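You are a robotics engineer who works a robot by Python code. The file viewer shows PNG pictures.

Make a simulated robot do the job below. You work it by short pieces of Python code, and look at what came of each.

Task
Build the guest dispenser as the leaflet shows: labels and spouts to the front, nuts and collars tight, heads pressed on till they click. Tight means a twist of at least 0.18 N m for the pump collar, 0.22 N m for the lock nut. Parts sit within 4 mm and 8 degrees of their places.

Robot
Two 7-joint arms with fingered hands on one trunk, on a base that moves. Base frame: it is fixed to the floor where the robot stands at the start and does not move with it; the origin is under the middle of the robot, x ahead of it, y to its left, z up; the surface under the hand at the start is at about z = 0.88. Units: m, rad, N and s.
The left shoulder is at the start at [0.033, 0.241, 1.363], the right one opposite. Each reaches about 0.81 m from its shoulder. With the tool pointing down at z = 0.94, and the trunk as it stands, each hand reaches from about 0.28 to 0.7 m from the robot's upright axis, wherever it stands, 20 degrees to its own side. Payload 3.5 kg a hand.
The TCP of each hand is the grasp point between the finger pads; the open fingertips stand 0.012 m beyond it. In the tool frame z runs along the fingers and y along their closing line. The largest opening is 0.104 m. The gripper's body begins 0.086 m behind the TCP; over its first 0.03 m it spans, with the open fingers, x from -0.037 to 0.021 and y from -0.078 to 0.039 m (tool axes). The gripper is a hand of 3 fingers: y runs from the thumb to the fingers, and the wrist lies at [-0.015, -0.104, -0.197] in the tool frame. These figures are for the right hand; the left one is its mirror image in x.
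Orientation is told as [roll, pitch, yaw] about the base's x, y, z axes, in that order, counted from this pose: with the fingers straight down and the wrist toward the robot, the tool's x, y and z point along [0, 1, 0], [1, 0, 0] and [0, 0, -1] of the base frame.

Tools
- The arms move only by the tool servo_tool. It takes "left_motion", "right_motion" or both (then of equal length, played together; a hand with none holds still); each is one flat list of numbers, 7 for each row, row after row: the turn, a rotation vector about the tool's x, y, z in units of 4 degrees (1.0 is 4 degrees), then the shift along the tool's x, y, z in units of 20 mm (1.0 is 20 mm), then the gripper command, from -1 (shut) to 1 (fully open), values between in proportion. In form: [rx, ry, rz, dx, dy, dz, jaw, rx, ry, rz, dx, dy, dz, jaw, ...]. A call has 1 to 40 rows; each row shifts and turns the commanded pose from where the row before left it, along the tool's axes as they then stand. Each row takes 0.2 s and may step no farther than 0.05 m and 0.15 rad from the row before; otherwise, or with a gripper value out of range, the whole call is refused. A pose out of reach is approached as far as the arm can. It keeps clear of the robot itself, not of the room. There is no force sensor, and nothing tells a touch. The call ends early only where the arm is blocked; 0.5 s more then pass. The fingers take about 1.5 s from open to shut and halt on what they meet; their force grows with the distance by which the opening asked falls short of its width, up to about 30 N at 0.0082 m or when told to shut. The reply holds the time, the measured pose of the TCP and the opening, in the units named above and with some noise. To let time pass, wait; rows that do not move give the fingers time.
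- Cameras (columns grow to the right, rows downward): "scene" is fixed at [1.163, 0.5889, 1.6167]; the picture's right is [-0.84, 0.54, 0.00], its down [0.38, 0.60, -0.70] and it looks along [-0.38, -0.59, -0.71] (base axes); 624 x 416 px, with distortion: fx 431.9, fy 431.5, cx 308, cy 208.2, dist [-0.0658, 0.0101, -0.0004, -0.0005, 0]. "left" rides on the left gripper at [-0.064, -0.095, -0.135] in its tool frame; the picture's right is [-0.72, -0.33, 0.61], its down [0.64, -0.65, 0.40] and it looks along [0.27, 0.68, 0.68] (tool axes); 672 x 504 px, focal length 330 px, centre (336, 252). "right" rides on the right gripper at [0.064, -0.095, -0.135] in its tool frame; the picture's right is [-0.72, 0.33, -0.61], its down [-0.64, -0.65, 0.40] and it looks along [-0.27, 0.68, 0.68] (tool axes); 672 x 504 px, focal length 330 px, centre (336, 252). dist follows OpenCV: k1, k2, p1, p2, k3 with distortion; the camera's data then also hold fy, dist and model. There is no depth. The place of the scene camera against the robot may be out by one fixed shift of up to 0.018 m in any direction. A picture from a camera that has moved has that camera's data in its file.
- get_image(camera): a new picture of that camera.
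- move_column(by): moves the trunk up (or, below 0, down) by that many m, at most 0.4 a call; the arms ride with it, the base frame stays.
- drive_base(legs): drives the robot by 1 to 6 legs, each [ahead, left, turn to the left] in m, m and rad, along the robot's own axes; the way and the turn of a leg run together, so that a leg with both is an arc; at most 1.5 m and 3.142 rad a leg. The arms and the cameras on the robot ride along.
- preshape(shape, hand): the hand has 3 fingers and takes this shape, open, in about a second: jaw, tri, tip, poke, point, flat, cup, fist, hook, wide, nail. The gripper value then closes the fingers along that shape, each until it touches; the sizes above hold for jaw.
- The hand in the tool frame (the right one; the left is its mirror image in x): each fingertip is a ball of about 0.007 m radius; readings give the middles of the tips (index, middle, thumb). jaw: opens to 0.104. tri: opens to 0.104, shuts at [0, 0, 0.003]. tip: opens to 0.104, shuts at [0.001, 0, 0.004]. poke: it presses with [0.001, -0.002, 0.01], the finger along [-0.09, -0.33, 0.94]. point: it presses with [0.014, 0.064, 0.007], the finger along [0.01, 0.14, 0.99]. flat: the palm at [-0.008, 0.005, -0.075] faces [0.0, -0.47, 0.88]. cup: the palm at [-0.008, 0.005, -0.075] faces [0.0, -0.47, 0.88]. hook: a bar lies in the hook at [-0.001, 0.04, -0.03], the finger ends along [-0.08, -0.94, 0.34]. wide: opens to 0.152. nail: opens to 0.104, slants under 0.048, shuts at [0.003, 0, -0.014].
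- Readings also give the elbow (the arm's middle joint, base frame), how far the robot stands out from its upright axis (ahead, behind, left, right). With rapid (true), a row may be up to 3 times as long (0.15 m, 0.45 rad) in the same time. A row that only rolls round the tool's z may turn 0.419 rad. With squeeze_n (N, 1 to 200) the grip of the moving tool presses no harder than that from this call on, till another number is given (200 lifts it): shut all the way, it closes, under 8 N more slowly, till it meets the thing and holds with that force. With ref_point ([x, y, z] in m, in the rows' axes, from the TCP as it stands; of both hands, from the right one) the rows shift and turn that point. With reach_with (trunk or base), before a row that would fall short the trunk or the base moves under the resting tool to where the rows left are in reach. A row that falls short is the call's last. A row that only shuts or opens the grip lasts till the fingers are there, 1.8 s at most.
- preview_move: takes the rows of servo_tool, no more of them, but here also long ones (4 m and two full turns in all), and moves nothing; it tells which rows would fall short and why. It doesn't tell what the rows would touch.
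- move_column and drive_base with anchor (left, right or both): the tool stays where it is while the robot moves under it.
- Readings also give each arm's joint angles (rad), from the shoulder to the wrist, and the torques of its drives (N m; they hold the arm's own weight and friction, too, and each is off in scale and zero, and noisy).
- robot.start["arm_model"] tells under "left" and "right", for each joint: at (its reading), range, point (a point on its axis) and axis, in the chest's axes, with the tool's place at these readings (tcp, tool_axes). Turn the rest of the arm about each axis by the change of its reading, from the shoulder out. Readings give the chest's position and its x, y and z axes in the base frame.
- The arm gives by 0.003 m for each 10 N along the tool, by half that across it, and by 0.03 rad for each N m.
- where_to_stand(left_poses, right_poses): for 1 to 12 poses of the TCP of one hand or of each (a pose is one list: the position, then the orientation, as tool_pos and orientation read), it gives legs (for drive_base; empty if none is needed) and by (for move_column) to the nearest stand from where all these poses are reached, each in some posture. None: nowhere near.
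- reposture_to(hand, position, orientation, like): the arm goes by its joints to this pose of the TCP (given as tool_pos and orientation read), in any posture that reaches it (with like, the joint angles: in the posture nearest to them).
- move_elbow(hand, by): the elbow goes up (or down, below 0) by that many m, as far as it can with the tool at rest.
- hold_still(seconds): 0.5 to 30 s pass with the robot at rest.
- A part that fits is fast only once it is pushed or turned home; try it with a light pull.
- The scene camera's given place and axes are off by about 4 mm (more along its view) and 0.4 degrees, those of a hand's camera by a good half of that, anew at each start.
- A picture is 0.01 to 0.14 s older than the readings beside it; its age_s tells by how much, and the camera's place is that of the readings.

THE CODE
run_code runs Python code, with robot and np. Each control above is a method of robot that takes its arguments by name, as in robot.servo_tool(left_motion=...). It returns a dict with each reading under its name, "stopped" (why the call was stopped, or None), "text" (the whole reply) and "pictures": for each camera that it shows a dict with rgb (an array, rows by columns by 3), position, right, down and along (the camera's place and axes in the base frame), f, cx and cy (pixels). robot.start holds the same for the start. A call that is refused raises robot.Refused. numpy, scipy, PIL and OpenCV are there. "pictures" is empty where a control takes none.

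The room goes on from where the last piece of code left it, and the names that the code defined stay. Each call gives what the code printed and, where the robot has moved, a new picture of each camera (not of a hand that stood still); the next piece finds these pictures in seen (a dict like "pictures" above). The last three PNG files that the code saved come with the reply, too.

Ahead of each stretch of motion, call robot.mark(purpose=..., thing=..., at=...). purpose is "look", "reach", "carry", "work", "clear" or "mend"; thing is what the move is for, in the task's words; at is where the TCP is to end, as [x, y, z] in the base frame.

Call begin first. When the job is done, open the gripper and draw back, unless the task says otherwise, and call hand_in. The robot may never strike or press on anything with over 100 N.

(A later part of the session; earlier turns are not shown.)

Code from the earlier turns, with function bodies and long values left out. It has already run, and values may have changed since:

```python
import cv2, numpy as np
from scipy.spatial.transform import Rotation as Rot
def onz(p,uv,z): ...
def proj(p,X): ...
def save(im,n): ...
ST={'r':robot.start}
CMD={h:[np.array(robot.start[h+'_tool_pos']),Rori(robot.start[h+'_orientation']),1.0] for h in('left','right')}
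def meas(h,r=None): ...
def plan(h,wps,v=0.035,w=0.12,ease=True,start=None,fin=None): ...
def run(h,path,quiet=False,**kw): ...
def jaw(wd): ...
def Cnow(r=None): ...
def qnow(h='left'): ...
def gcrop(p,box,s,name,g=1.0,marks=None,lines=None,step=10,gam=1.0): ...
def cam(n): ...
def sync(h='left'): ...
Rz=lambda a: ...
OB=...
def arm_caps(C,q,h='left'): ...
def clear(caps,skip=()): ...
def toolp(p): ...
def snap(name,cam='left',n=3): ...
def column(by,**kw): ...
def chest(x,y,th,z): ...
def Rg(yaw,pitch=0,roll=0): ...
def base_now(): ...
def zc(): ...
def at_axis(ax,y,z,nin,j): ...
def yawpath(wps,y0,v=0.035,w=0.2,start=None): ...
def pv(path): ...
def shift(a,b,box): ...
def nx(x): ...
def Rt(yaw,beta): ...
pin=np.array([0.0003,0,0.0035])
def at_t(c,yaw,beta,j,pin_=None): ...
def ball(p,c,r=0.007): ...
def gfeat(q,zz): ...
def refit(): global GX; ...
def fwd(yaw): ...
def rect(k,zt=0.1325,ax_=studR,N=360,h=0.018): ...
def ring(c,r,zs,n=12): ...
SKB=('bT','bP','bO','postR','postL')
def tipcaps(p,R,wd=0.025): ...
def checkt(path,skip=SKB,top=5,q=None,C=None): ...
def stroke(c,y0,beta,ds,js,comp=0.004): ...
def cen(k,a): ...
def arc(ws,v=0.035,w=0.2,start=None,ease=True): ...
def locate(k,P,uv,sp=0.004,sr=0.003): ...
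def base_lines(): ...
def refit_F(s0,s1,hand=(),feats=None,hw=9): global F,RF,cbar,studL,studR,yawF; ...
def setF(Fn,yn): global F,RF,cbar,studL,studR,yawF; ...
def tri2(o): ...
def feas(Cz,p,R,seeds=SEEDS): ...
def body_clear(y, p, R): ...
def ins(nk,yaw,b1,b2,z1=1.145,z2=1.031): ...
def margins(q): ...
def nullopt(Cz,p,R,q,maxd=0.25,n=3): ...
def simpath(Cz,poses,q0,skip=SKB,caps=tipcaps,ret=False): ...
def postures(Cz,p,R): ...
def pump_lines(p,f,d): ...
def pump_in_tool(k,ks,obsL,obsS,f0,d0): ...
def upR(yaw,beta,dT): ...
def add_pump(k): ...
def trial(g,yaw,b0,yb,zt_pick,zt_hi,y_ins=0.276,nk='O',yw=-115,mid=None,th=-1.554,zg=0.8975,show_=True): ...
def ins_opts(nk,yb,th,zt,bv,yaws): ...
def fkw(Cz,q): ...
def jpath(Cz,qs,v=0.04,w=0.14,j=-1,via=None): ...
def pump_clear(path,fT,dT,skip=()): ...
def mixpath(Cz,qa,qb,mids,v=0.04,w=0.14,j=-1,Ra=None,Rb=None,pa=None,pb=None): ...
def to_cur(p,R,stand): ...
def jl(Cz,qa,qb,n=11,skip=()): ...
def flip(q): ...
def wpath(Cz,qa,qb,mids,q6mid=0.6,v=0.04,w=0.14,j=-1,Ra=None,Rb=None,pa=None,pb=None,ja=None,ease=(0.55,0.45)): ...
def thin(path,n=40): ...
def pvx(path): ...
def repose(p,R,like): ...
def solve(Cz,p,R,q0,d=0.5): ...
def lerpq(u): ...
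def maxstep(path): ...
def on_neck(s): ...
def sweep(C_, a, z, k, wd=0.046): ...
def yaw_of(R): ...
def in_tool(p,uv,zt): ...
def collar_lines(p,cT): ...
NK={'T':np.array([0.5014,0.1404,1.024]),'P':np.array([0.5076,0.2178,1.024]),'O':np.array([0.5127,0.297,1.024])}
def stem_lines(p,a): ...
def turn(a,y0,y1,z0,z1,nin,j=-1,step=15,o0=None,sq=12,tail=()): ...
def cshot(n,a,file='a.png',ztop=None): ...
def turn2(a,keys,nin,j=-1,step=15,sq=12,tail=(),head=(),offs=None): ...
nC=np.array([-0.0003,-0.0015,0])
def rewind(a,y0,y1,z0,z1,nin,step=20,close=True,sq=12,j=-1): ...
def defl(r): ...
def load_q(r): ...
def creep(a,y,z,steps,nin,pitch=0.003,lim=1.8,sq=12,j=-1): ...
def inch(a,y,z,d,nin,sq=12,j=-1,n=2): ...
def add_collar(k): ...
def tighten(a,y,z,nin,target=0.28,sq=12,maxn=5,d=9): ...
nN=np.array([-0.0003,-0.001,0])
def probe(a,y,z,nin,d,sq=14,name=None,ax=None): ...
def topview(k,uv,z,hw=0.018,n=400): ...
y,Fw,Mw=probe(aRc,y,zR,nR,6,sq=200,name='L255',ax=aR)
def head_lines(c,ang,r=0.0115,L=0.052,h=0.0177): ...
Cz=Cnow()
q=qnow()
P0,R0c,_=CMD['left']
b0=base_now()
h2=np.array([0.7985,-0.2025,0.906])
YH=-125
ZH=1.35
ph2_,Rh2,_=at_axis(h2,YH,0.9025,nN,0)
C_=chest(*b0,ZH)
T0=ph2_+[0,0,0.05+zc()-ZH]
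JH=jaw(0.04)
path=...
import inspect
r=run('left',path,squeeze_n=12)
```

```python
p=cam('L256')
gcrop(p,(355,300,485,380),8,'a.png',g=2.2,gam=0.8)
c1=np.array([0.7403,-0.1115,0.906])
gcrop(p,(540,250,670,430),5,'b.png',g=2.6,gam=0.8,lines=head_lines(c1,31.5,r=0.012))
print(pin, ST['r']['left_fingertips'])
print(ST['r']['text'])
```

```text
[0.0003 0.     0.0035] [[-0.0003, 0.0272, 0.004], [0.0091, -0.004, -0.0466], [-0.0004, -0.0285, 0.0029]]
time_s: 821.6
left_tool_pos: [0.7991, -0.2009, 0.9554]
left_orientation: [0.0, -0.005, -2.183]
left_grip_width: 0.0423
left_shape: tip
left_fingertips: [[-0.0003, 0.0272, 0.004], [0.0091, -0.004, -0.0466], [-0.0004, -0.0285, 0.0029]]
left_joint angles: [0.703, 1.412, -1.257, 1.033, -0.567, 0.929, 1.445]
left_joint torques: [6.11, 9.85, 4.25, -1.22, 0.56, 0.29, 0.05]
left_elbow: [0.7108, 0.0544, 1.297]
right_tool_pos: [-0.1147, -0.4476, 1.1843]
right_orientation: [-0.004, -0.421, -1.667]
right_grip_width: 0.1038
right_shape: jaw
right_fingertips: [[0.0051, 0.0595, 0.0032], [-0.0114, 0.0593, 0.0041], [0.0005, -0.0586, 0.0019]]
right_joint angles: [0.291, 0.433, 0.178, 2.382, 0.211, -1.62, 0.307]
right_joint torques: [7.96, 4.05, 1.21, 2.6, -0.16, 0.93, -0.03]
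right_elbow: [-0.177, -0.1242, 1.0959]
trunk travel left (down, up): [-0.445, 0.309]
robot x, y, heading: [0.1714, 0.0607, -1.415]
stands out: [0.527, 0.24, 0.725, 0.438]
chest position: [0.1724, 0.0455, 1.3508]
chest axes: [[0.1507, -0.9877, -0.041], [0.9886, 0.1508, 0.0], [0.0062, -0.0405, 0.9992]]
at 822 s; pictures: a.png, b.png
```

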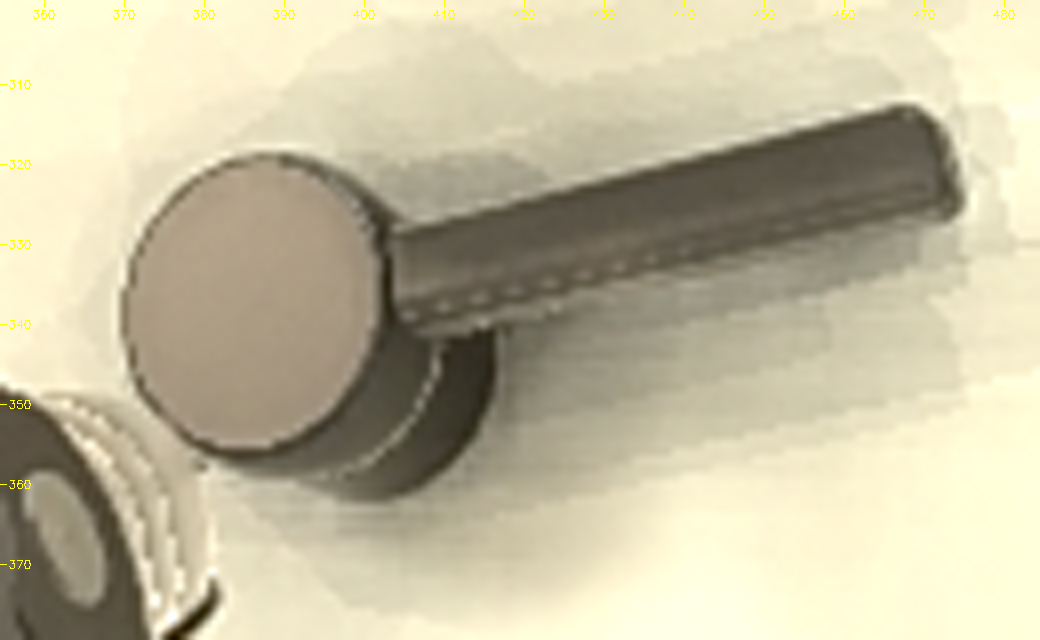

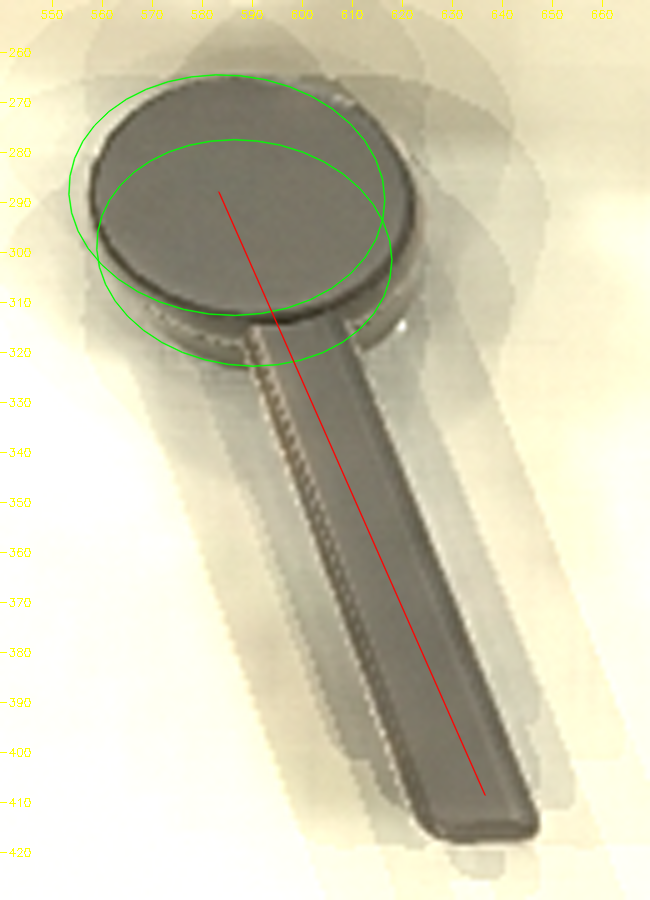

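```python
from scipy.optimize import least_squares
p=cam('L256')
top=[(370,338.5),(372.5,328),(379,321),(387.5,318.7),(396,321.5),(401.5,329),(402.7,336),(400.5,345.5),(394,353),(384,356.2),(376,353),(371.5,346)]
mid=[(409.3,341.5),(408.6,345.5),(407,349),(403,354),(397,358)]
bot=[(416.3,341),(415.7,347.5),(413,353.5),(409,358),(402,361.8)]
for rb in (0.010,0.0105,0.011,0.0115,0.012):
    def res(x):
        c=x[:2]; out=[]
        for uv in top: out.append(np.linalg.norm(onz(p,uv,x[2])[:2]-c)-x[3])
        for uv in bot: out.append(np.linalg.norm(onz(p,uv,0.8877)[:2]-c)-rb)
        for uv in mid: out.append(np.linalg.norm(onz(p,uv,x[4])[:2]-c)-x[3])
        return np.array(out)*1e3
    s=least_squares(res,[0.7985,-0.2025,0.906,0.012,0.896],x_scale=1e-3); print(rb,np.round(s.x,4),np.round(np.std(s.fun),3))
for z in (0.904,0.905,0.906):
    e1=np.array([onz(p,uv,z) for uv in [(405,328),(465,313)]]); d=e1[1]-e1[0]; print(z,np.degrees(np.arctan2(d[1],d[0])),e1)
t1=[(557.7,289),(565,274),(588,264.5),(612,273),(622.7,292),(615,306),(594,314),(568,306)]
def fitc(p,pts,z):
    P=np.array([onz(p,uv,z)[:2] for uv in pts]); s=least_squares(lambda x:(np.linalg.norm(P-x[:2],axis=1)-x[2])*1e3,np.r_[P.mean(0),0.012]); return np.round(s.x,4),round(np.std(s.fun),2)
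for z in (0.905,0.906,0.907): print(z,fitc(p,top,z),fitc(p,t1,z))
print(onz(p,(636,416),0.904), onz(p,(600,314.5),0.904))
```

```text
0.01 [ 0.7988 -0.1999  0.9098  0.0117  0.901 ] 0.273
0.0105 [ 0.7988 -0.2005  0.909   0.0118  0.9001] 0.222
0.011 [ 0.7988 -0.2011  0.9081  0.0118  0.8991] 0.179
0.0115 [ 0.7987 -0.2017  0.9072  0.0119  0.8982] 0.145
0.012 [ 0.7987 -0.2022  0.9064  0.012   0.8973] 0.123
0.904 122.45458807469086 [[ 0.7888 -0.1931  0.904 ]
 [ 0.7683 -0.1609  0.904 ]]
0.905 122.45458807469107 [[ 0.7889 -0.1925  0.905 ]
 [ 0.7685 -0.1605  0.905 ]]
0.906 122.45458807469092 [[ 0.7889 -0.1919  0.906 ]
 [ 0.7687 -0.1601  0.906 ]]
0.905 (array([ 0.7987, -0.2031,  0.012 ]), np.float64(0.14)) (array([ 0.7399, -0.1096,  0.0121]), np.float64(0.18))
0.906 (array([ 0.7987, -0.2024,  0.012 ]), np.float64(0.14)) (array([ 0.7402, -0.1095,  0.012 ]), np.float64(0.18))
0.907 (array([ 0.7987, -0.2018,  0.0119]), np.float64(0.14)) (array([ 0.7406, -0.1093,  0.012 ]), np.float64(0.18))
[ 0.7873 -0.084   0.904 ] [ 0.7505 -0.1031  0.904 ]
at 822 s; pictures: none, as the robot has not moved
```

```python
H2=np.array([0.7987,-0.2022,0.9063]); H1=np.array([0.7402,-0.1100,0.9063])
Rh2=Rg(np.radians(-125)); ph2_=np.r_[H2[:2],0.9022]-Rh2@np.r_[pin[:2],0]
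path=plan('left',[(ph2_,Rh2,jaw(0.037))],v=0.014)
print(pv(path),len(path))
robot.mark(purpose='reach',thing='head',at=[float(x) for x in ph2_])
r=run('left',path)
snap('L257'); p=cam('L257'); u,v=proj(p,H2).astype(int)
gcrop(p,(u-90,v-70,u+130,v+90),5,'a.png',g=1.5,lines=head_lines(H2,122.4,r=0.012,h=0.0186))
print(ph2_, r['left_fingertips'])
```

```text
every row is in reach 5
t 823.2 stop: None | left [ 0.799  -0.2019  0.9014] [ 0.     0.004 -2.182] w 0.0384 | err mm [ 0.5  0.1 -0.8] mrad [ 3. -2. -0.]
   q [0.649, 1.257, -1.255, 0.826, -0.525, 0.942, 1.333] tau [6.89, 10.08, 3.6, -0.82, 0.44, 0.23, 0.13] el [0.6974, 0.0272, 1.255] chest [0.1724, 0.0454, 1.3507]
[ 0.7985 -0.202   0.9022] [[0.0001, 0.0259, 0.0042], [0.0091, -0.004, -0.0466], [-0.0001, -0.0263, 0.0031]]
at 823 s; pictures: scene, left, a.png
```

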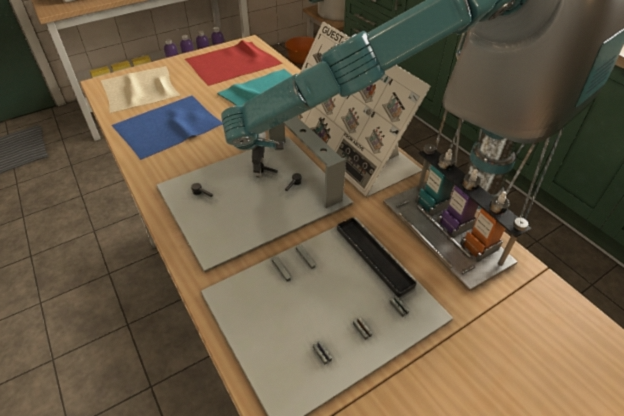

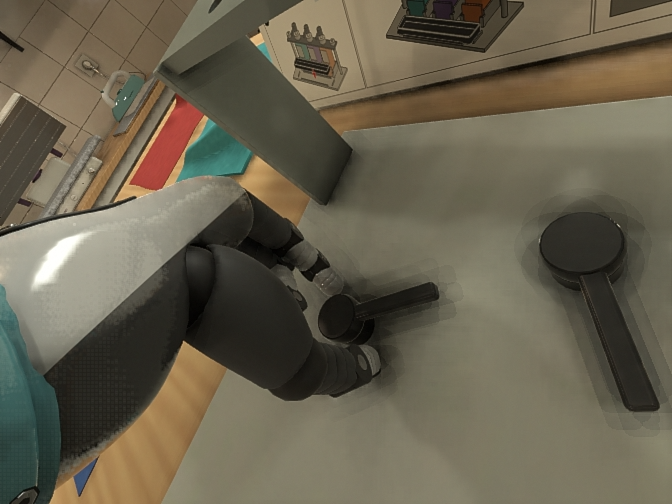

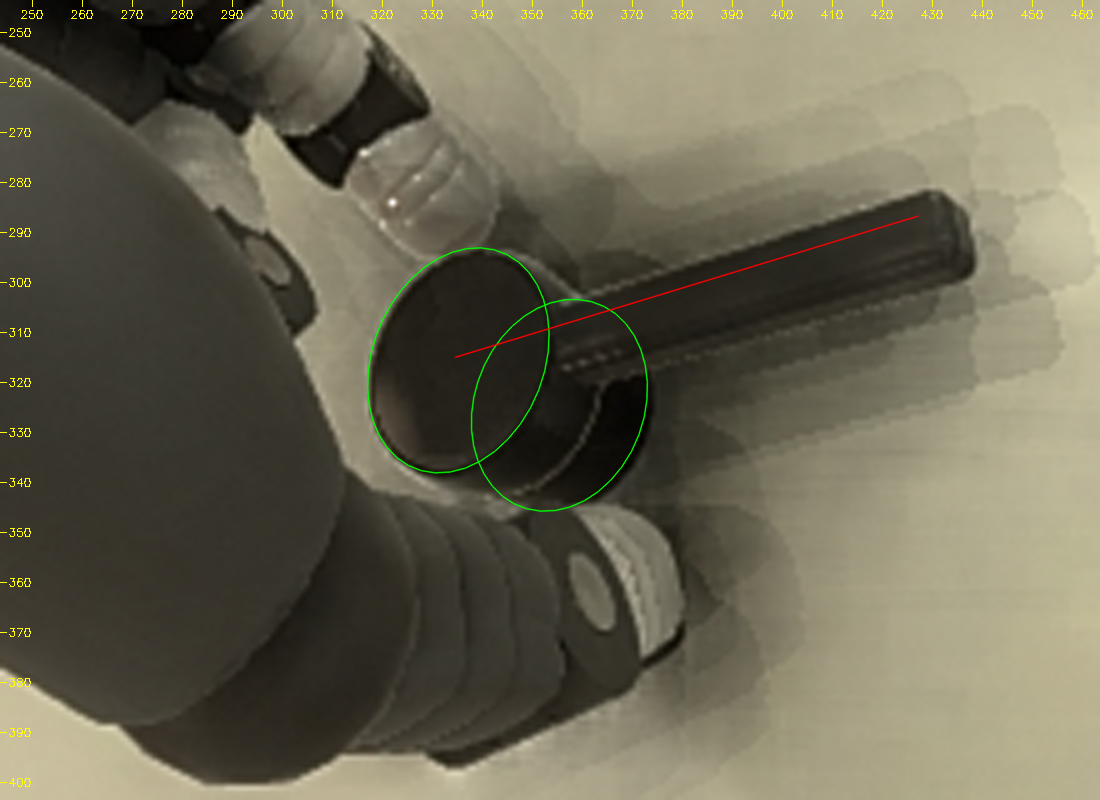

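```python
robot.mark(purpose='reach',thing='head',at=[float(x) for x in ph2_])
r=run('left',[(CMD['left'][0],CMD['left'][1],-1)],squeeze_n=15)
snap('L258'); p=cam('L258'); u,v=proj(p,H2).astype(int)
gcrop(p,(u-90,v-70,u+130,v+90),5,'a.png',g=1.5,lines=head_lines(H2,122.4,r=0.012,h=0.0186))
print(r['left_fingertips'])
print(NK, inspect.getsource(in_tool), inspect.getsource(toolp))
```

```text
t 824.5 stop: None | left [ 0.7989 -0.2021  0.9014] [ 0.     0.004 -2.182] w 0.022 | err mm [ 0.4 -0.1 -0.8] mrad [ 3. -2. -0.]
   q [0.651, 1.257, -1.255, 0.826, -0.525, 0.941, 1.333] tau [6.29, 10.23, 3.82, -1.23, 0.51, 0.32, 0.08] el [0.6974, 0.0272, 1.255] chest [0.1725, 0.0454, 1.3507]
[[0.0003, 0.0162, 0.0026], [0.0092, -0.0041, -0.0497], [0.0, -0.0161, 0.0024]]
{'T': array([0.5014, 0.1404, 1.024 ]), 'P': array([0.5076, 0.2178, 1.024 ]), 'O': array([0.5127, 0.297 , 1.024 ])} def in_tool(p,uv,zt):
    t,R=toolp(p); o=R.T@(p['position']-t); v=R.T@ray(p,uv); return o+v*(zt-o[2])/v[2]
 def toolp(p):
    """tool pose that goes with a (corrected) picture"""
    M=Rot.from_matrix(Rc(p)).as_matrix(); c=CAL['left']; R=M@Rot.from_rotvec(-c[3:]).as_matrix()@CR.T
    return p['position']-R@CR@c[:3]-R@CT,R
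at 825 s; pictures: scene, left, a.png
```

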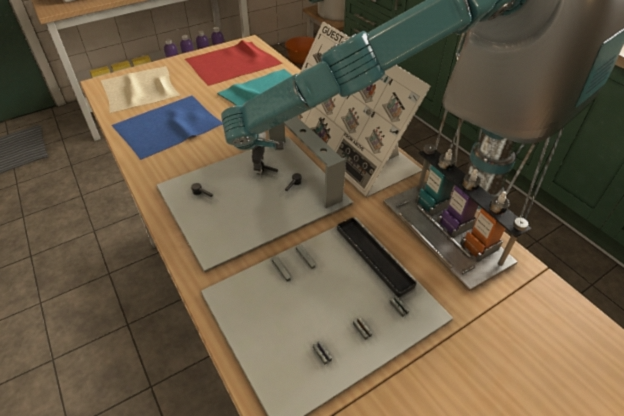

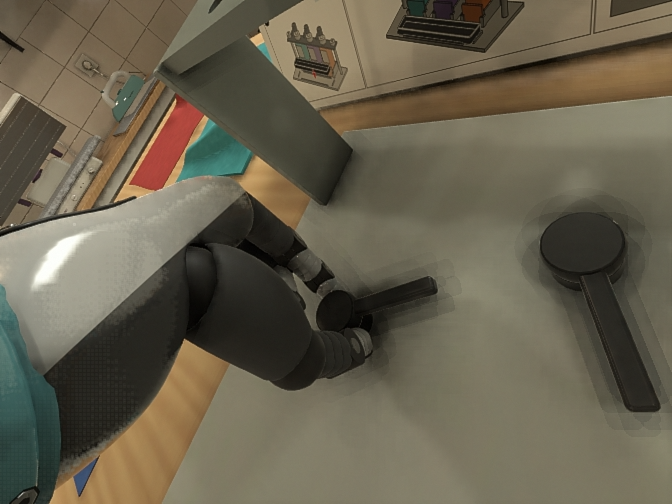

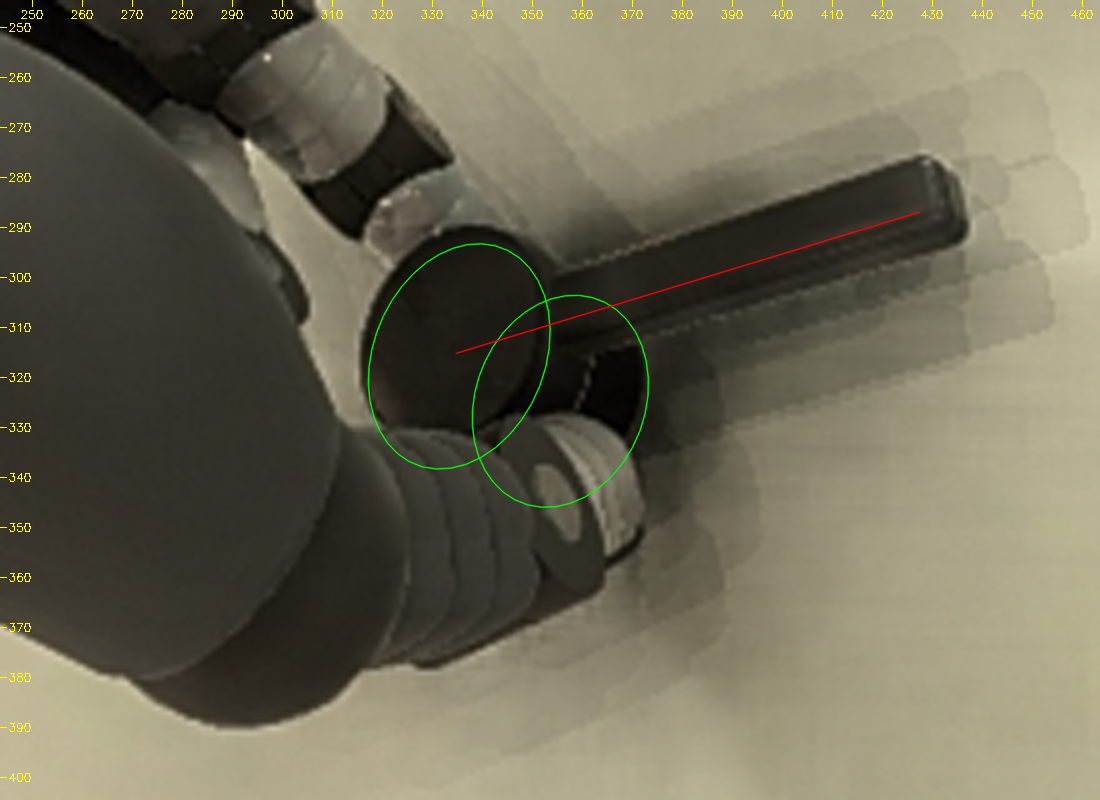

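```python
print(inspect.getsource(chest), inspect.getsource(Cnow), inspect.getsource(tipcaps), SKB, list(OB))
Cz=chest(base_now(),1.56) if len(inspect.signature(chest).parameters)>=2 else None
print(Cz)
```

```text
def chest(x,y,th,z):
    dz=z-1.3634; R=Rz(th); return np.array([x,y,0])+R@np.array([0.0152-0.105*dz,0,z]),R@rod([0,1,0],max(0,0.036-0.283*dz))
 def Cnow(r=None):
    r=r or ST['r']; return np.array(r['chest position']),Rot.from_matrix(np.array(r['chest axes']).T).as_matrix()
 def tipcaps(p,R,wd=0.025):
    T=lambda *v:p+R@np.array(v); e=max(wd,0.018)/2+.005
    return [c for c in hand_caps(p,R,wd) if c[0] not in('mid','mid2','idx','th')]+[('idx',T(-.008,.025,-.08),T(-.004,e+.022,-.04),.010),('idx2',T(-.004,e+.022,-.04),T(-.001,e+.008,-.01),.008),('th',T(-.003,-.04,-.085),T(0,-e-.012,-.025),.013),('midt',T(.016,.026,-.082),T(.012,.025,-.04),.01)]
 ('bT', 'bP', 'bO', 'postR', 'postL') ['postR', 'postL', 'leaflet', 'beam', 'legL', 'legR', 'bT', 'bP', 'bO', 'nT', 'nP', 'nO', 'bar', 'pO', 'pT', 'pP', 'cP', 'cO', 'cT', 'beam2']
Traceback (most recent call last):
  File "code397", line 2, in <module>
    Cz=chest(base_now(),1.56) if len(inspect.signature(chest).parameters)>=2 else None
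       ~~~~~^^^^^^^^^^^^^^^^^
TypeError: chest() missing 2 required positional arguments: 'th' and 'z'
at 825 s; pictures: none, as the robot has not moved
```

```python
Cz=chest(*base_now(),1.56)
p0=meas('left')[0]+[0,0,1.56-zc()]; R0=Rg(np.radians(-125))
print(p0)
YP=-253
for mids in ([((0.70,0.0,1.125),-165),((0.57,0.17,1.11),-230)],[((0.70,0.0,1.125),-150),((0.56,0.17,1.11),-215)],[((0.68,0.0,1.125),-180),((0.56,0.17,1.11),-235)]):
    pth=yawpath([(m[0],m[1],-1) for m in mids]+[((0.5076,0.2178,1.085),YP,-1)],-125,v=0.035,w=0.12,start=(p0,R0,-1))
    print(len(pth),maxstep(pth) if 0 else '',simpath(Cz,pth,qnow(),SKB+('pP','cP','nP')))
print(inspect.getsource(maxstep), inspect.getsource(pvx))
```

```text
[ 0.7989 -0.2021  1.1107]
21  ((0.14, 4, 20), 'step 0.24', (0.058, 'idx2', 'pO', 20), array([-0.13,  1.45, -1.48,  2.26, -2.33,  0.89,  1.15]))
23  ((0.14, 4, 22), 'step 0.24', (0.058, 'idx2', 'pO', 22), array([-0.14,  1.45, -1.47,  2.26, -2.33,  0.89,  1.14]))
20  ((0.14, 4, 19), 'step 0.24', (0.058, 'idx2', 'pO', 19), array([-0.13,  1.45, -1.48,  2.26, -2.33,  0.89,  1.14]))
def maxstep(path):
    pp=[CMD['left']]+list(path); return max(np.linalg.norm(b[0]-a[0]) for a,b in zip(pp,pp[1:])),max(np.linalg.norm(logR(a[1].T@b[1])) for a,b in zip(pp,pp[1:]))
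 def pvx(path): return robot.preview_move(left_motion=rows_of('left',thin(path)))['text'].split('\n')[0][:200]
at 825 s; pictures: none, as the robot has not moved
```

```python
robot.mark(purpose='carry',thing='head',at=[0.5076,0.2178,1.06])
column(1.56-zc()); sync()
path=yawpath([((0.70,0.0,1.125),-165,-1),((0.57,0.17,1.11),-230,-1),((0.5076,0.2178,1.083),YP,-1)],-125,v=0.035,w=0.12)
print(pv(path),maxstep(path),ST['r']['left_grip_width'])
snap('L259'); p=cam('L259')
gcrop(p,(290,250,460,370),6,'a.png',g=1.8,gam=0.8)
```

```text
t 827.6 stop: None | left [ 0.7984 -0.2012  1.1092] [ 0.001  0.004 -2.182] w 0.0218 | err mm [-0.1  0.8 -2.3] mrad [ 3. -3. -0.]
   q [0.557, 1.185, -1.063, 0.744, -0.684, 0.998, 1.382] tau [6.99, 11.01, 3.62, -0.4, 0.51, 0.2, 0.12] el [0.6917, 0.0346, 1.4499] chest [0.1719, 0.0605, 1.5596]
   chest axes [[0.1508, -0.9886, -0.0022], [0.9886, 0.1508, 0.0], [0.0004, -0.0021, 1.0]] right [-0.1163, -0.4487, 1.3907]
every row is in reach (np.float64(0.03768960068251926), np.float64(0.11725354196026576)) 0.0218
at 828 s; pictures: scene, right, left, a.png
```

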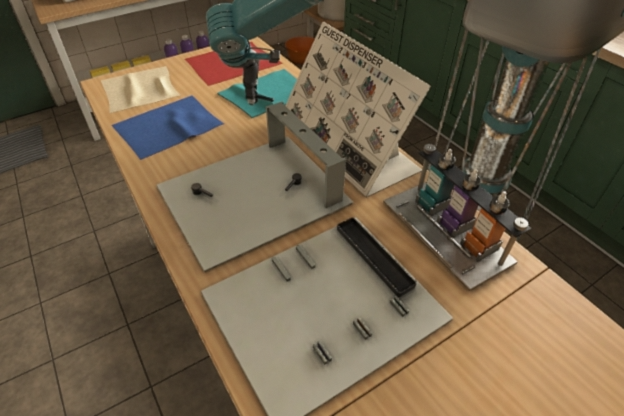

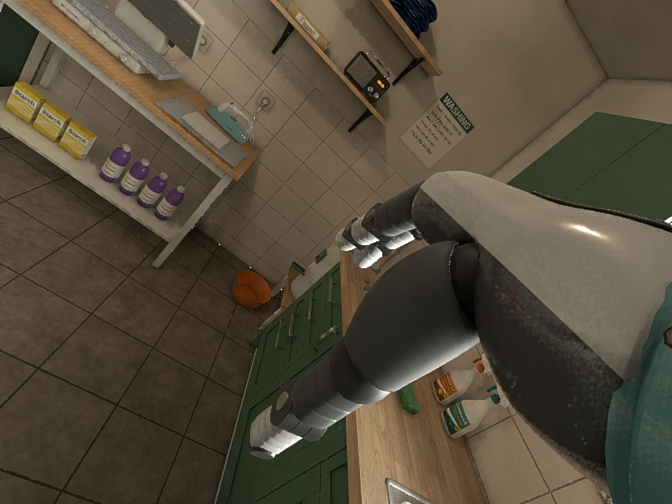

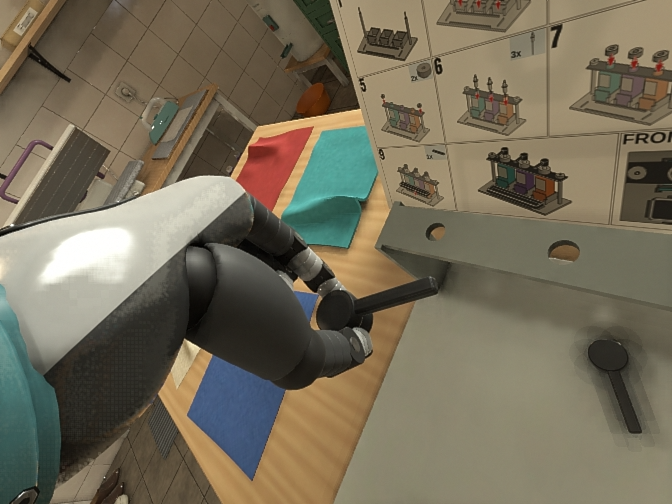

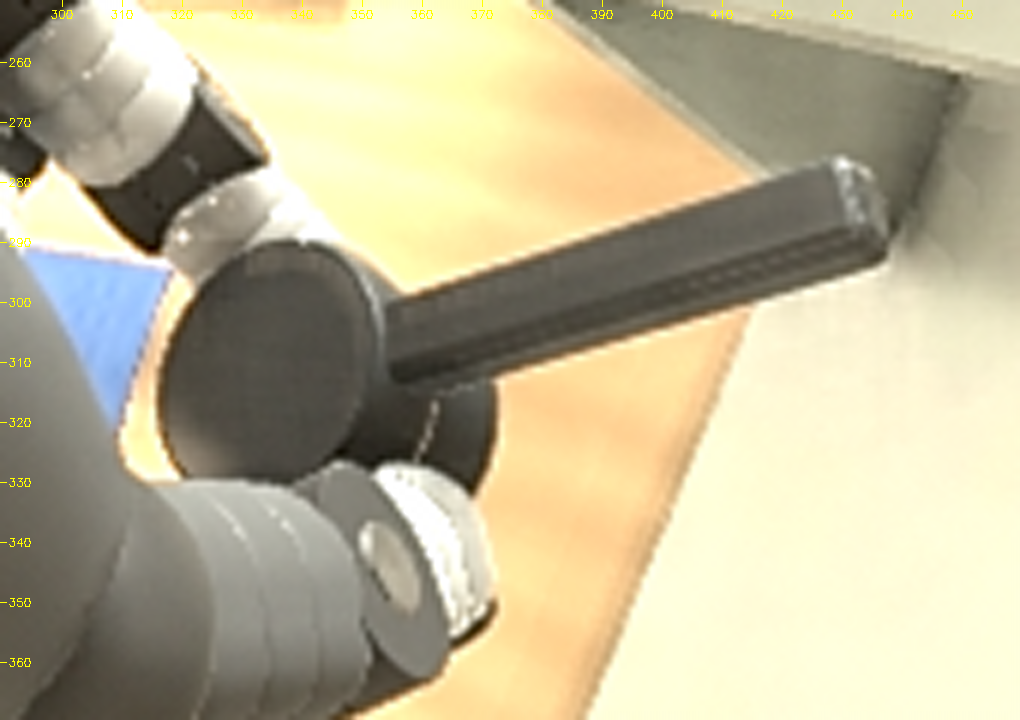

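```python
from scipy.spatial import ConvexHull
from scipy.ndimage import map_coordinates, gaussian_filter
HP=dict(r=0.012,h=0.0186,L=0.054,w=0.004,z0=0.0015,z1=0.008,ch=0.0008)
def head_pts(hp=None):
    hp=hp or HP; a=np.linspace(0,2*np.pi,48,endpoint=False); c=np.c_[np.cos(a),np.sin(a)]; e=hp['ch']
    cyl=np.vstack([np.c_[c*(hp['r']-e),np.zeros(48)],np.c_[c*hp['r'],np.full(48,-e)],np.c_[c*hp['r'],np.full(48,-hp['h'])]])
    bx=[]
    for x,k in((0.010,0),(hp['L']-e,0),(hp['L'],e)):
        for sy in(-1,1):
            bx+=[(x,sy*(hp['w']-e-k*.0),-hp['z0']-k),(x,sy*(hp['w']-k),-hp['z0']-e),(x,sy*(hp['w']-k),-hp['z1']+e),(x,sy*(hp['w']-e),-hp['z1']+k)]
    return cyl,np.array(bx)
def hull2(p,P):
    uv=proj(p,P); h=ConvexHull(uv); return uv[h.vertices],h.equations
def sdist(eq,uv): return (np.atleast_2d(uv)@eq[:,:2].T+eq[:,2]).max(1)
def head_hulls(p,c,R,hp=None): return [hull2(p,P@R.T+c) for P in head_pts(hp)]
def edge_pts(p,poly,keep,rng=2.5,thr=6,sp=3.0,sg=0.6):
    g=gaussian_filter((p['f32'] if 'f32' in p else p['rgb']).astype(float).mean(2),sg); out=[]
    cen=poly.mean(0); Q=np.vstack([poly,poly[:1]]); s=np.r_[0,np.cumsum(np.linalg.norm(np.diff(Q,axis=0),axis=1))]
    at=lambda t:np.array([np.interp(t%s[-1],s,Q[:,0]),np.interp(t%s[-1],s,Q[:,1])])
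    for t in np.arange(0,s[-1],sp):
        x=at(t); d=at(t+1)-at(t-1); n=np.array([d[1],-d[0]]); n/=np.linalg.norm(n); n*=np.sign(n@(x-cen))
        if not keep(x): continue
        k=np.arange(-rng,rng+.01,.1); X=x+k[:,None]*n; v=map_coordinates(g,[X[:,1],X[:,0]],order=3); dv=np.gradient(v,.1); i=dv.argmax()
        if dv[i]>thr and 0<i<len(k)-1: out.append(X[i])
    return np.array(out)
def draw_head(p,c,R,box,s,name,g=1.8,gam=0.8,pts=None,lines=None):
    im=gcrop(p,box,s,None,g=g,gam=gam,lines=lines); T=lambda uv:(np.asarray(uv,float)-box[:2]+.5)*s-.5
    for poly,_ in head_hulls(p,c,R): cv2.polylines(im,[np.round(T(poly)*16).astype(np.int32)],True,(0,255,0),1,cv2.LINE_AA,4)
    for u in (pts if pts is not None else []): cv2.circle(im,tuple(np.round(T(u)).astype(int)),2,(255,0,0),-1)
    if name: save(im,name)
    return im
# calibrate on the heads lying on the tray
obs=[('L256',0),('L257',0),('L256',1),('L257',1),('L259',1)]
X0={0:(H2,122.4),1:(H1,29.0)}
def poseX(c,ang): return np.array(c),Rz(np.radians(ang))
E={}
for n,k in obs:
    p=cam(n); c,R=poseX(*X0[k]); hs=head_hulls(p,c,R)
    bad=(lambda x:False) if k else ((lambda x:x[0]<385 and x[1]>350) if n=='L256' else (lambda x:x[1]>340 or (x[1]<298 and x[0]<340)))
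    E[n,k]=[edge_pts(p,hs[0][0],lambda x:sdist(hs[1][1],x)[0]>3 and not bad(x),rng=4,thr=3),edge_pts(p,hs[1][0],lambda x:sdist(hs[0][1],x)[0]>4,rng=4,thr=3)]
keys=['r','h','L','w','z0','z1']
def resm(x):
    hp=dict(HP); hp.update(zip(keys,x[:6])); out=[]
    for i,(n,k) in enumerate(obs):
        c=np.r_[x[6+3*i:8+3*i],0.8877+hp['h']]; hs=head_hulls(cam(n),c,Rz(x[8+3*i]),hp)
        out+= [sdist(hs[j][1],E[n,k][j]) for j in(0,1)]
    return np.concatenate(out+[[(x[4]-0.0015)*300]])
x0=np.r_[[HP[k] for k in keys],np.concatenate([np.r_[X0[k][0][:2],np.radians(X0[k][1])] for n,k in obs])]
s=least_squares(resm,x0,loss='soft_l1',f_scale=0.4,x_scale=np.r_[[1e-3]*6,[1e-3,1e-3,.02]*len(obs)])
print(dict(zip(keys,np.round(s.x[:6],4))),np.std(s.fun)); print([(np.round(s.x[6+3*i:8+3*i],4),round(np.degrees(s.x[8+3*i]),1)) for i in range(len(obs))])
HP.update(zip(keys,s.x[:6]))
i=1; draw_head(cam('L257'),np.r_[s.x[6+3*i:8+3*i],0.8877+HP['h']],Rz(s.x[8+3*i]),(300,265,450,360),7,'a.png',pts=np.vstack(E['L257',0]))
i=3; draw_head(cam('L257'),np.r_[s.x[6+3*i:8+3*i],0.8877+HP['h']],Rz(s.x[8+3*i]),(525,200,672,420),4,'b.png',pts=np.vstack(E['L257',1]));
```

```text
{'r': np.float64(0.012), 'h': np.float64(0.0198), 'L': np.float64(0.0539), 'w': np.float64(0.0038), 'z0': np.float64(0.0024), 'z1': np.float64(0.007)} 0.6224326342576497
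[(array([ 0.7988, -0.2018]), np.float64(122.4)), (array([ 0.799 , -0.2012]), np.float64(122.3)), (array([ 0.7403, -0.1096]), np.float64(28.5)), (array([ 0.7405, -0.1095]), np.float64(28.5)), (array([ 0.7406, -0.1089]), np.float64(28.7))]
at 828 s; pictures: a.png, b.png
```

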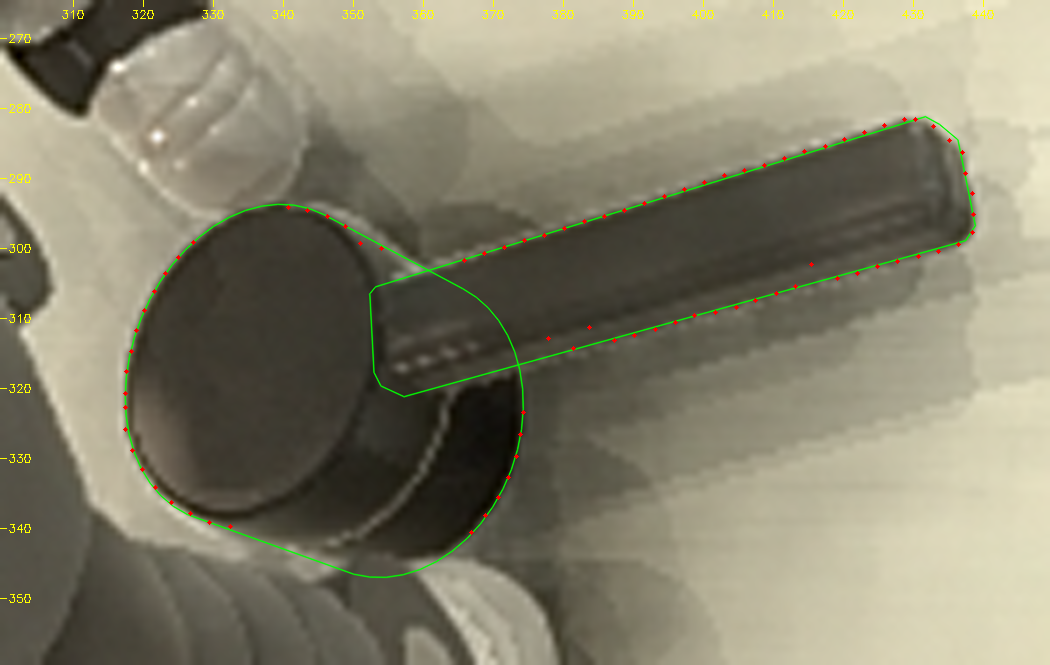

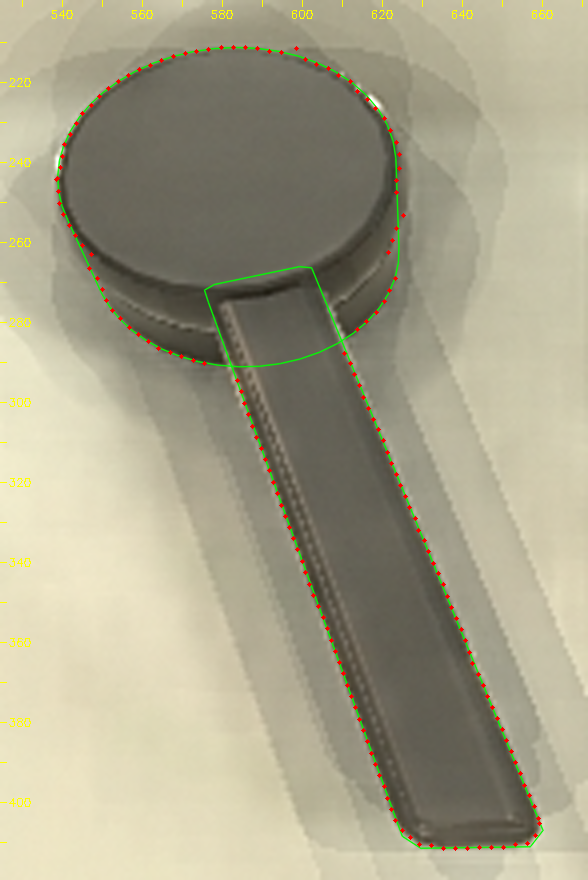

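```python
def fit_held(n,psi0,zt0=-0.0072,R0=None,c0=None,bad=None,show=True,sig=(0.0015,0.0005,0.002,0.1,0.03),rng=3):
    """head pose in tool frame: top centre c, axes Rt_ (x spout, z up the head)"""
    p=cam(n); t,R=toolp(p)
    if R0 is None:
        a=np.radians(psi0); xs=np.array([np.sin(a),np.cos(a),0]); zs=np.array([0,0,-1.]); R0=np.c_[xs,np.cross(zs,xs),zs]
    if c0 is None: c0=np.array([0.0003,0,zt0])
    x=np.zeros(6)
    pose=lambda x:(c0+x[:3],Rot.from_rotvec(x[3:]).as_matrix()@R0)
    for it in range(3):
        c,Rr=pose(x); hs=head_hulls(p,t+R@c,R@Rr); b=bad or (lambda u:False)
        Ee=[edge_pts(p,hs[0][0],lambda u:sdist(hs[1][1],u)[0]>3 and not b(u),rng=rng+2*(it==0),thr=4),edge_pts(p,hs[1][0],lambda u:sdist(hs[0][1],u)[0]>4 and not b(u),rng=rng+3*(it==0),thr=4)]
        def res(x):
            c,Rr=pose(x); hs=head_hulls(p,t+R@c,R@Rr); m=c-Rr[:,2]*0.010
            return np.r_[np.concatenate([sdist(hs[j][1],Ee[j]) for j in(0,1) if len(Ee[j])])/0.5,(m[0]-0.0003)/sig[0],m[1]/sig[1],x[2]/sig[2],x[4]/sig[3],x[3]/sig[4]]
        s=least_squares(res,x,loss='soft_l1',x_scale=[1e-3]*3+[.03]*3); x=s.x
    c,Rr=pose(x); sd=np.sqrt(np.diag(np.linalg.inv(s.jac.T@s.jac)))
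    print('top',np.round(c*1e3,1),'bottom',np.round((c-Rr[:,2]*HP['h'])*1e3,1),'up',np.round(Rr[:,2],3),'psi %.1f'%np.degrees(np.arctan2(Rr[0,0],Rr[1,0])),'rms %.2f'%(np.std(s.fun)*.5),'sd',np.round(sd[:3]*1e3,2),np.round(np.degrees(sd[3:]),1))
    if show:
        U=np.vstack([h[0] for h in head_hulls(p,t+R@c,R@Rr)]); box=tuple(np.r_[U.min(0)-15,U.max(0)+15].astype(int)); draw_head(p,t+R@c,R@Rr,box,6,'a.png',pts=np.vstack([e for e in Ee if len(e)]))
    return c,Rr
R_=Rg(np.radians(-125)); d=np.array([np.cos(np.radians(122.4)),np.sin(np.radians(122.4)),0]); print(R_.T@d)
hc,hR=fit_held('L259',-112.6,bad=lambda u:u[1]>327 and u[0]<366)
```

```text
[-0.9232 -0.3843  0.    ]
top [-1.1  0.2 -8.8] bottom [-1.9  0.1 11. ] up [ 0.039  0.006 -0.999] psi -114.0 rms 0.47 sd [0.16 0.33 0.39] [1.2 0.7 0.3]
at 828 s; pictures: a.png
```

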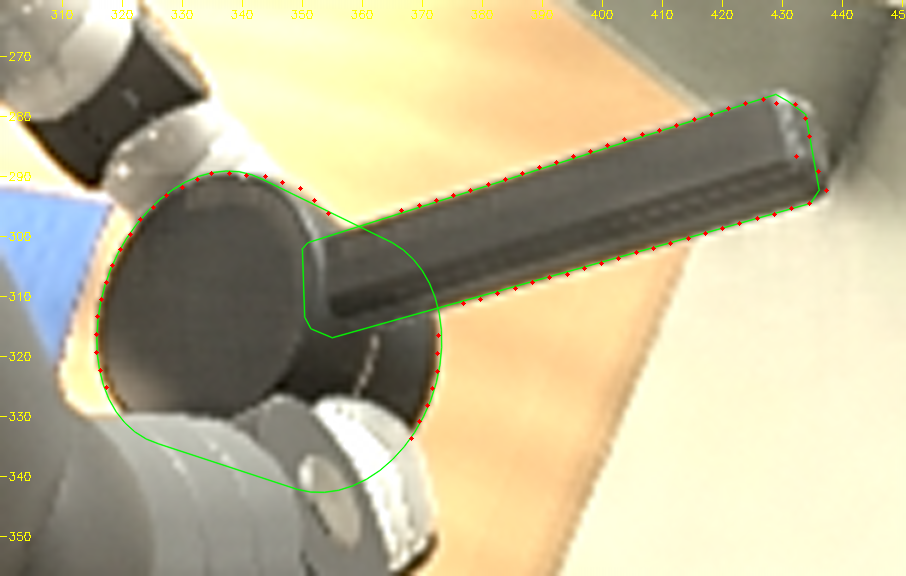

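```python
print(nN,nC)
YP=-250
hb=np.array([-0.001,0.0005,0.012])
tp=np.r_[NK['P'][:2],1.078]-Rg(np.radians(YP))@np.r_[hb[:2],0]
path=yawpath([((0.70,0.0,1.125),-165,-1),((0.57,0.17,1.11),-228,-1),(tp,YP,-1)],-125,v=0.035,w=0.12)
print(pv(path),maxstep(path))
robot.mark(purpose='carry',thing='head',at=[float(x) for x in tp])
r=run('left',path)
snap('L260'); snap('S107','scene'); p=cam('L260')
gcrop(p,(290,250,470,420),5,'b.png',g=1.3,gam=0.8,lines=stem_lines(p,NK['P']))
hc,hR=fit_held('L260',-114,R0=hR,bad=lambda u:u[1]>327 and u[0]<366)
```

```text
[-0.0003 -0.001   0.    ] [-0.0003 -0.0015  0.    ]
every row is in reach (np.float64(0.03854661094538326), np.float64(0.12058704665694175))
t 832.0 stop: None | left [0.503  0.2158 1.0794] [0.003 0.001 1.926] w 0.0214 | err mm [-3.8 -1.2  1.4] mrad [-2.  2.  6.]
   q [-0.361, 1.438, -1.25, 2.224, -2.309, 0.855, 1.14] tau [-1.76, 7.77, -0.8, 2.46, 0.51, 0.45, 0.07] el [0.7007, 0.1385, 1.4957] chest [0.1718, 0.0605, 1.5596]
top [-1.1  1.7 -8.1] bottom [-2.8  1.2 11.6] up [ 0.085  0.027 -0.996] psi -120.4 rms 1.05 sd [0.25 0.5  0.65] [1.2 0.8 0.3]
at 832 s; pictures: scene, left, b.png, a.png
```

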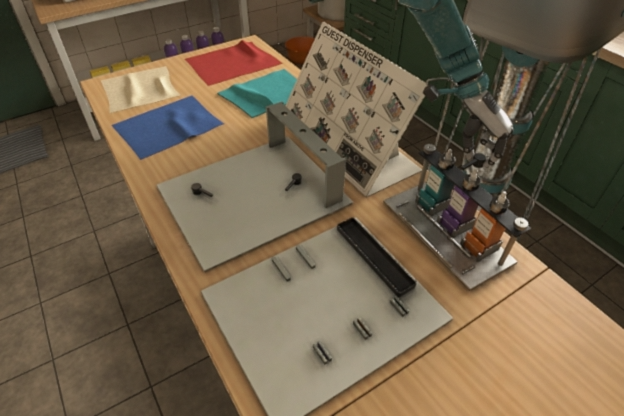

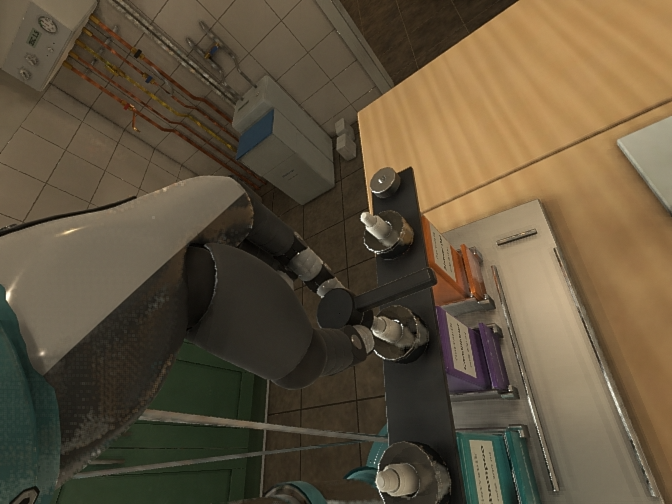

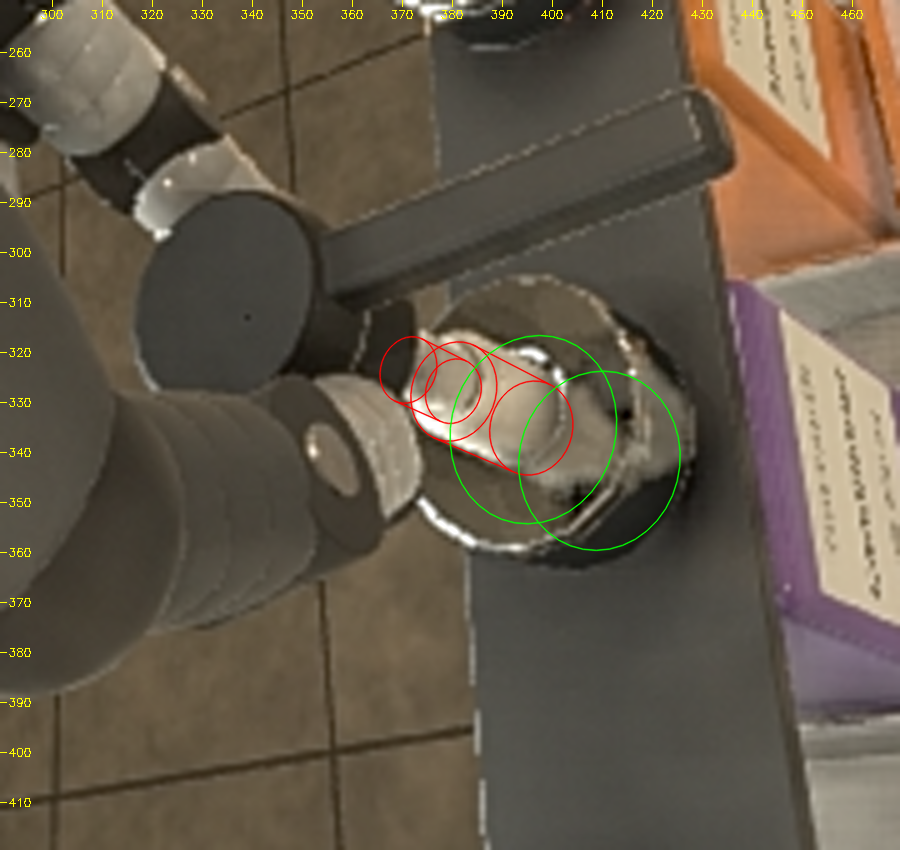

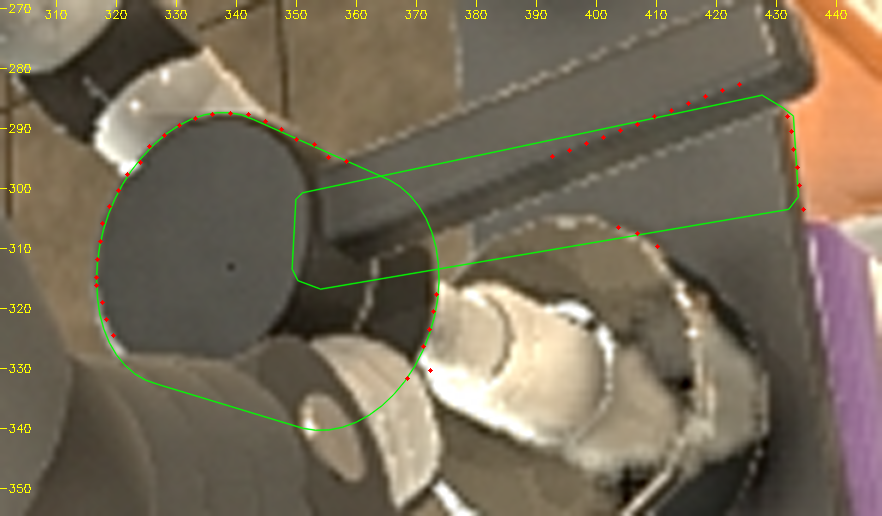

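```python
print(ST['r']['left_fingertips'])
def fit_manual(n,cyl,sp,R0,c0=np.array([-0.0005,0.001,-0.0075]),sig=(0.0015,0.0007,0.001,0.1,0.03),ym=0.0,show=True):
    p=cam(n); t,R=toolp(p); pose=lambda x:(c0+x[:3],Rot.from_rotvec(x[3:]).as_matrix()@R0); Ee=[np.array(cyl,float),np.array(sp,float)]
    def res(x):
        c,Rr=pose(x); hs=head_hulls(p,t+R@c,R@Rr); m=c-Rr[:,2]*0.010
        return np.r_[np.concatenate([sdist(hs[j][1],Ee[j]) for j in(0,1) if len(Ee[j])])/0.5,(m[0]-0.0003)/sig[0],(m[1]-ym)/sig[1],x[2]/sig[2],Rr[0,2]/sig[3],Rr[1,2]/sig[4]]
    s=least_squares(res,np.zeros(6),x_scale=[1e-3]*3+[.03]*3); c,Rr=pose(s.x); sd=np.sqrt(np.diag(np.linalg.inv(s.jac.T@s.jac)))
    print('top',np.round(c*1e3,1),'bottom',np.round((c-Rr[:,2]*HP['h'])*1e3,1),'up',np.round(Rr[:,2],3),'psi %.1f'%np.degrees(np.arctan2(Rr[0,0],Rr[1,0])),'rms %.2f'%(np.std(s.fun)*.5),'sd',np.round(sd[:3]*1e3,2),np.round(np.degrees(sd[3:]),1))
    if show:
        U=np.vstack([h[0] for h in head_hulls(p,t+R@c,R@Rr)]); box=tuple(np.r_[U.min(0)-15,U.max(0)+15].astype(int)); draw_head(p,t+R@c,R@Rr,box,7,'a.png',pts=np.vstack([e for e in Ee if len(e)]))
    return c,Rr
gcrop(cam('L260'),(305,255,445,350),8,'b.png',g=2,gam=0.9)
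gcrop(cam('S107'),(440,120,520,220),10,'c.png',g=1.6,gam=0.8);
```

```text
[[0.0003, 0.0162, 0.0026], [0.0091, -0.0023, -0.0581], [-0.0022, -0.0164, 0.0022]]
at 832 s; pictures: b.png, c.png
```

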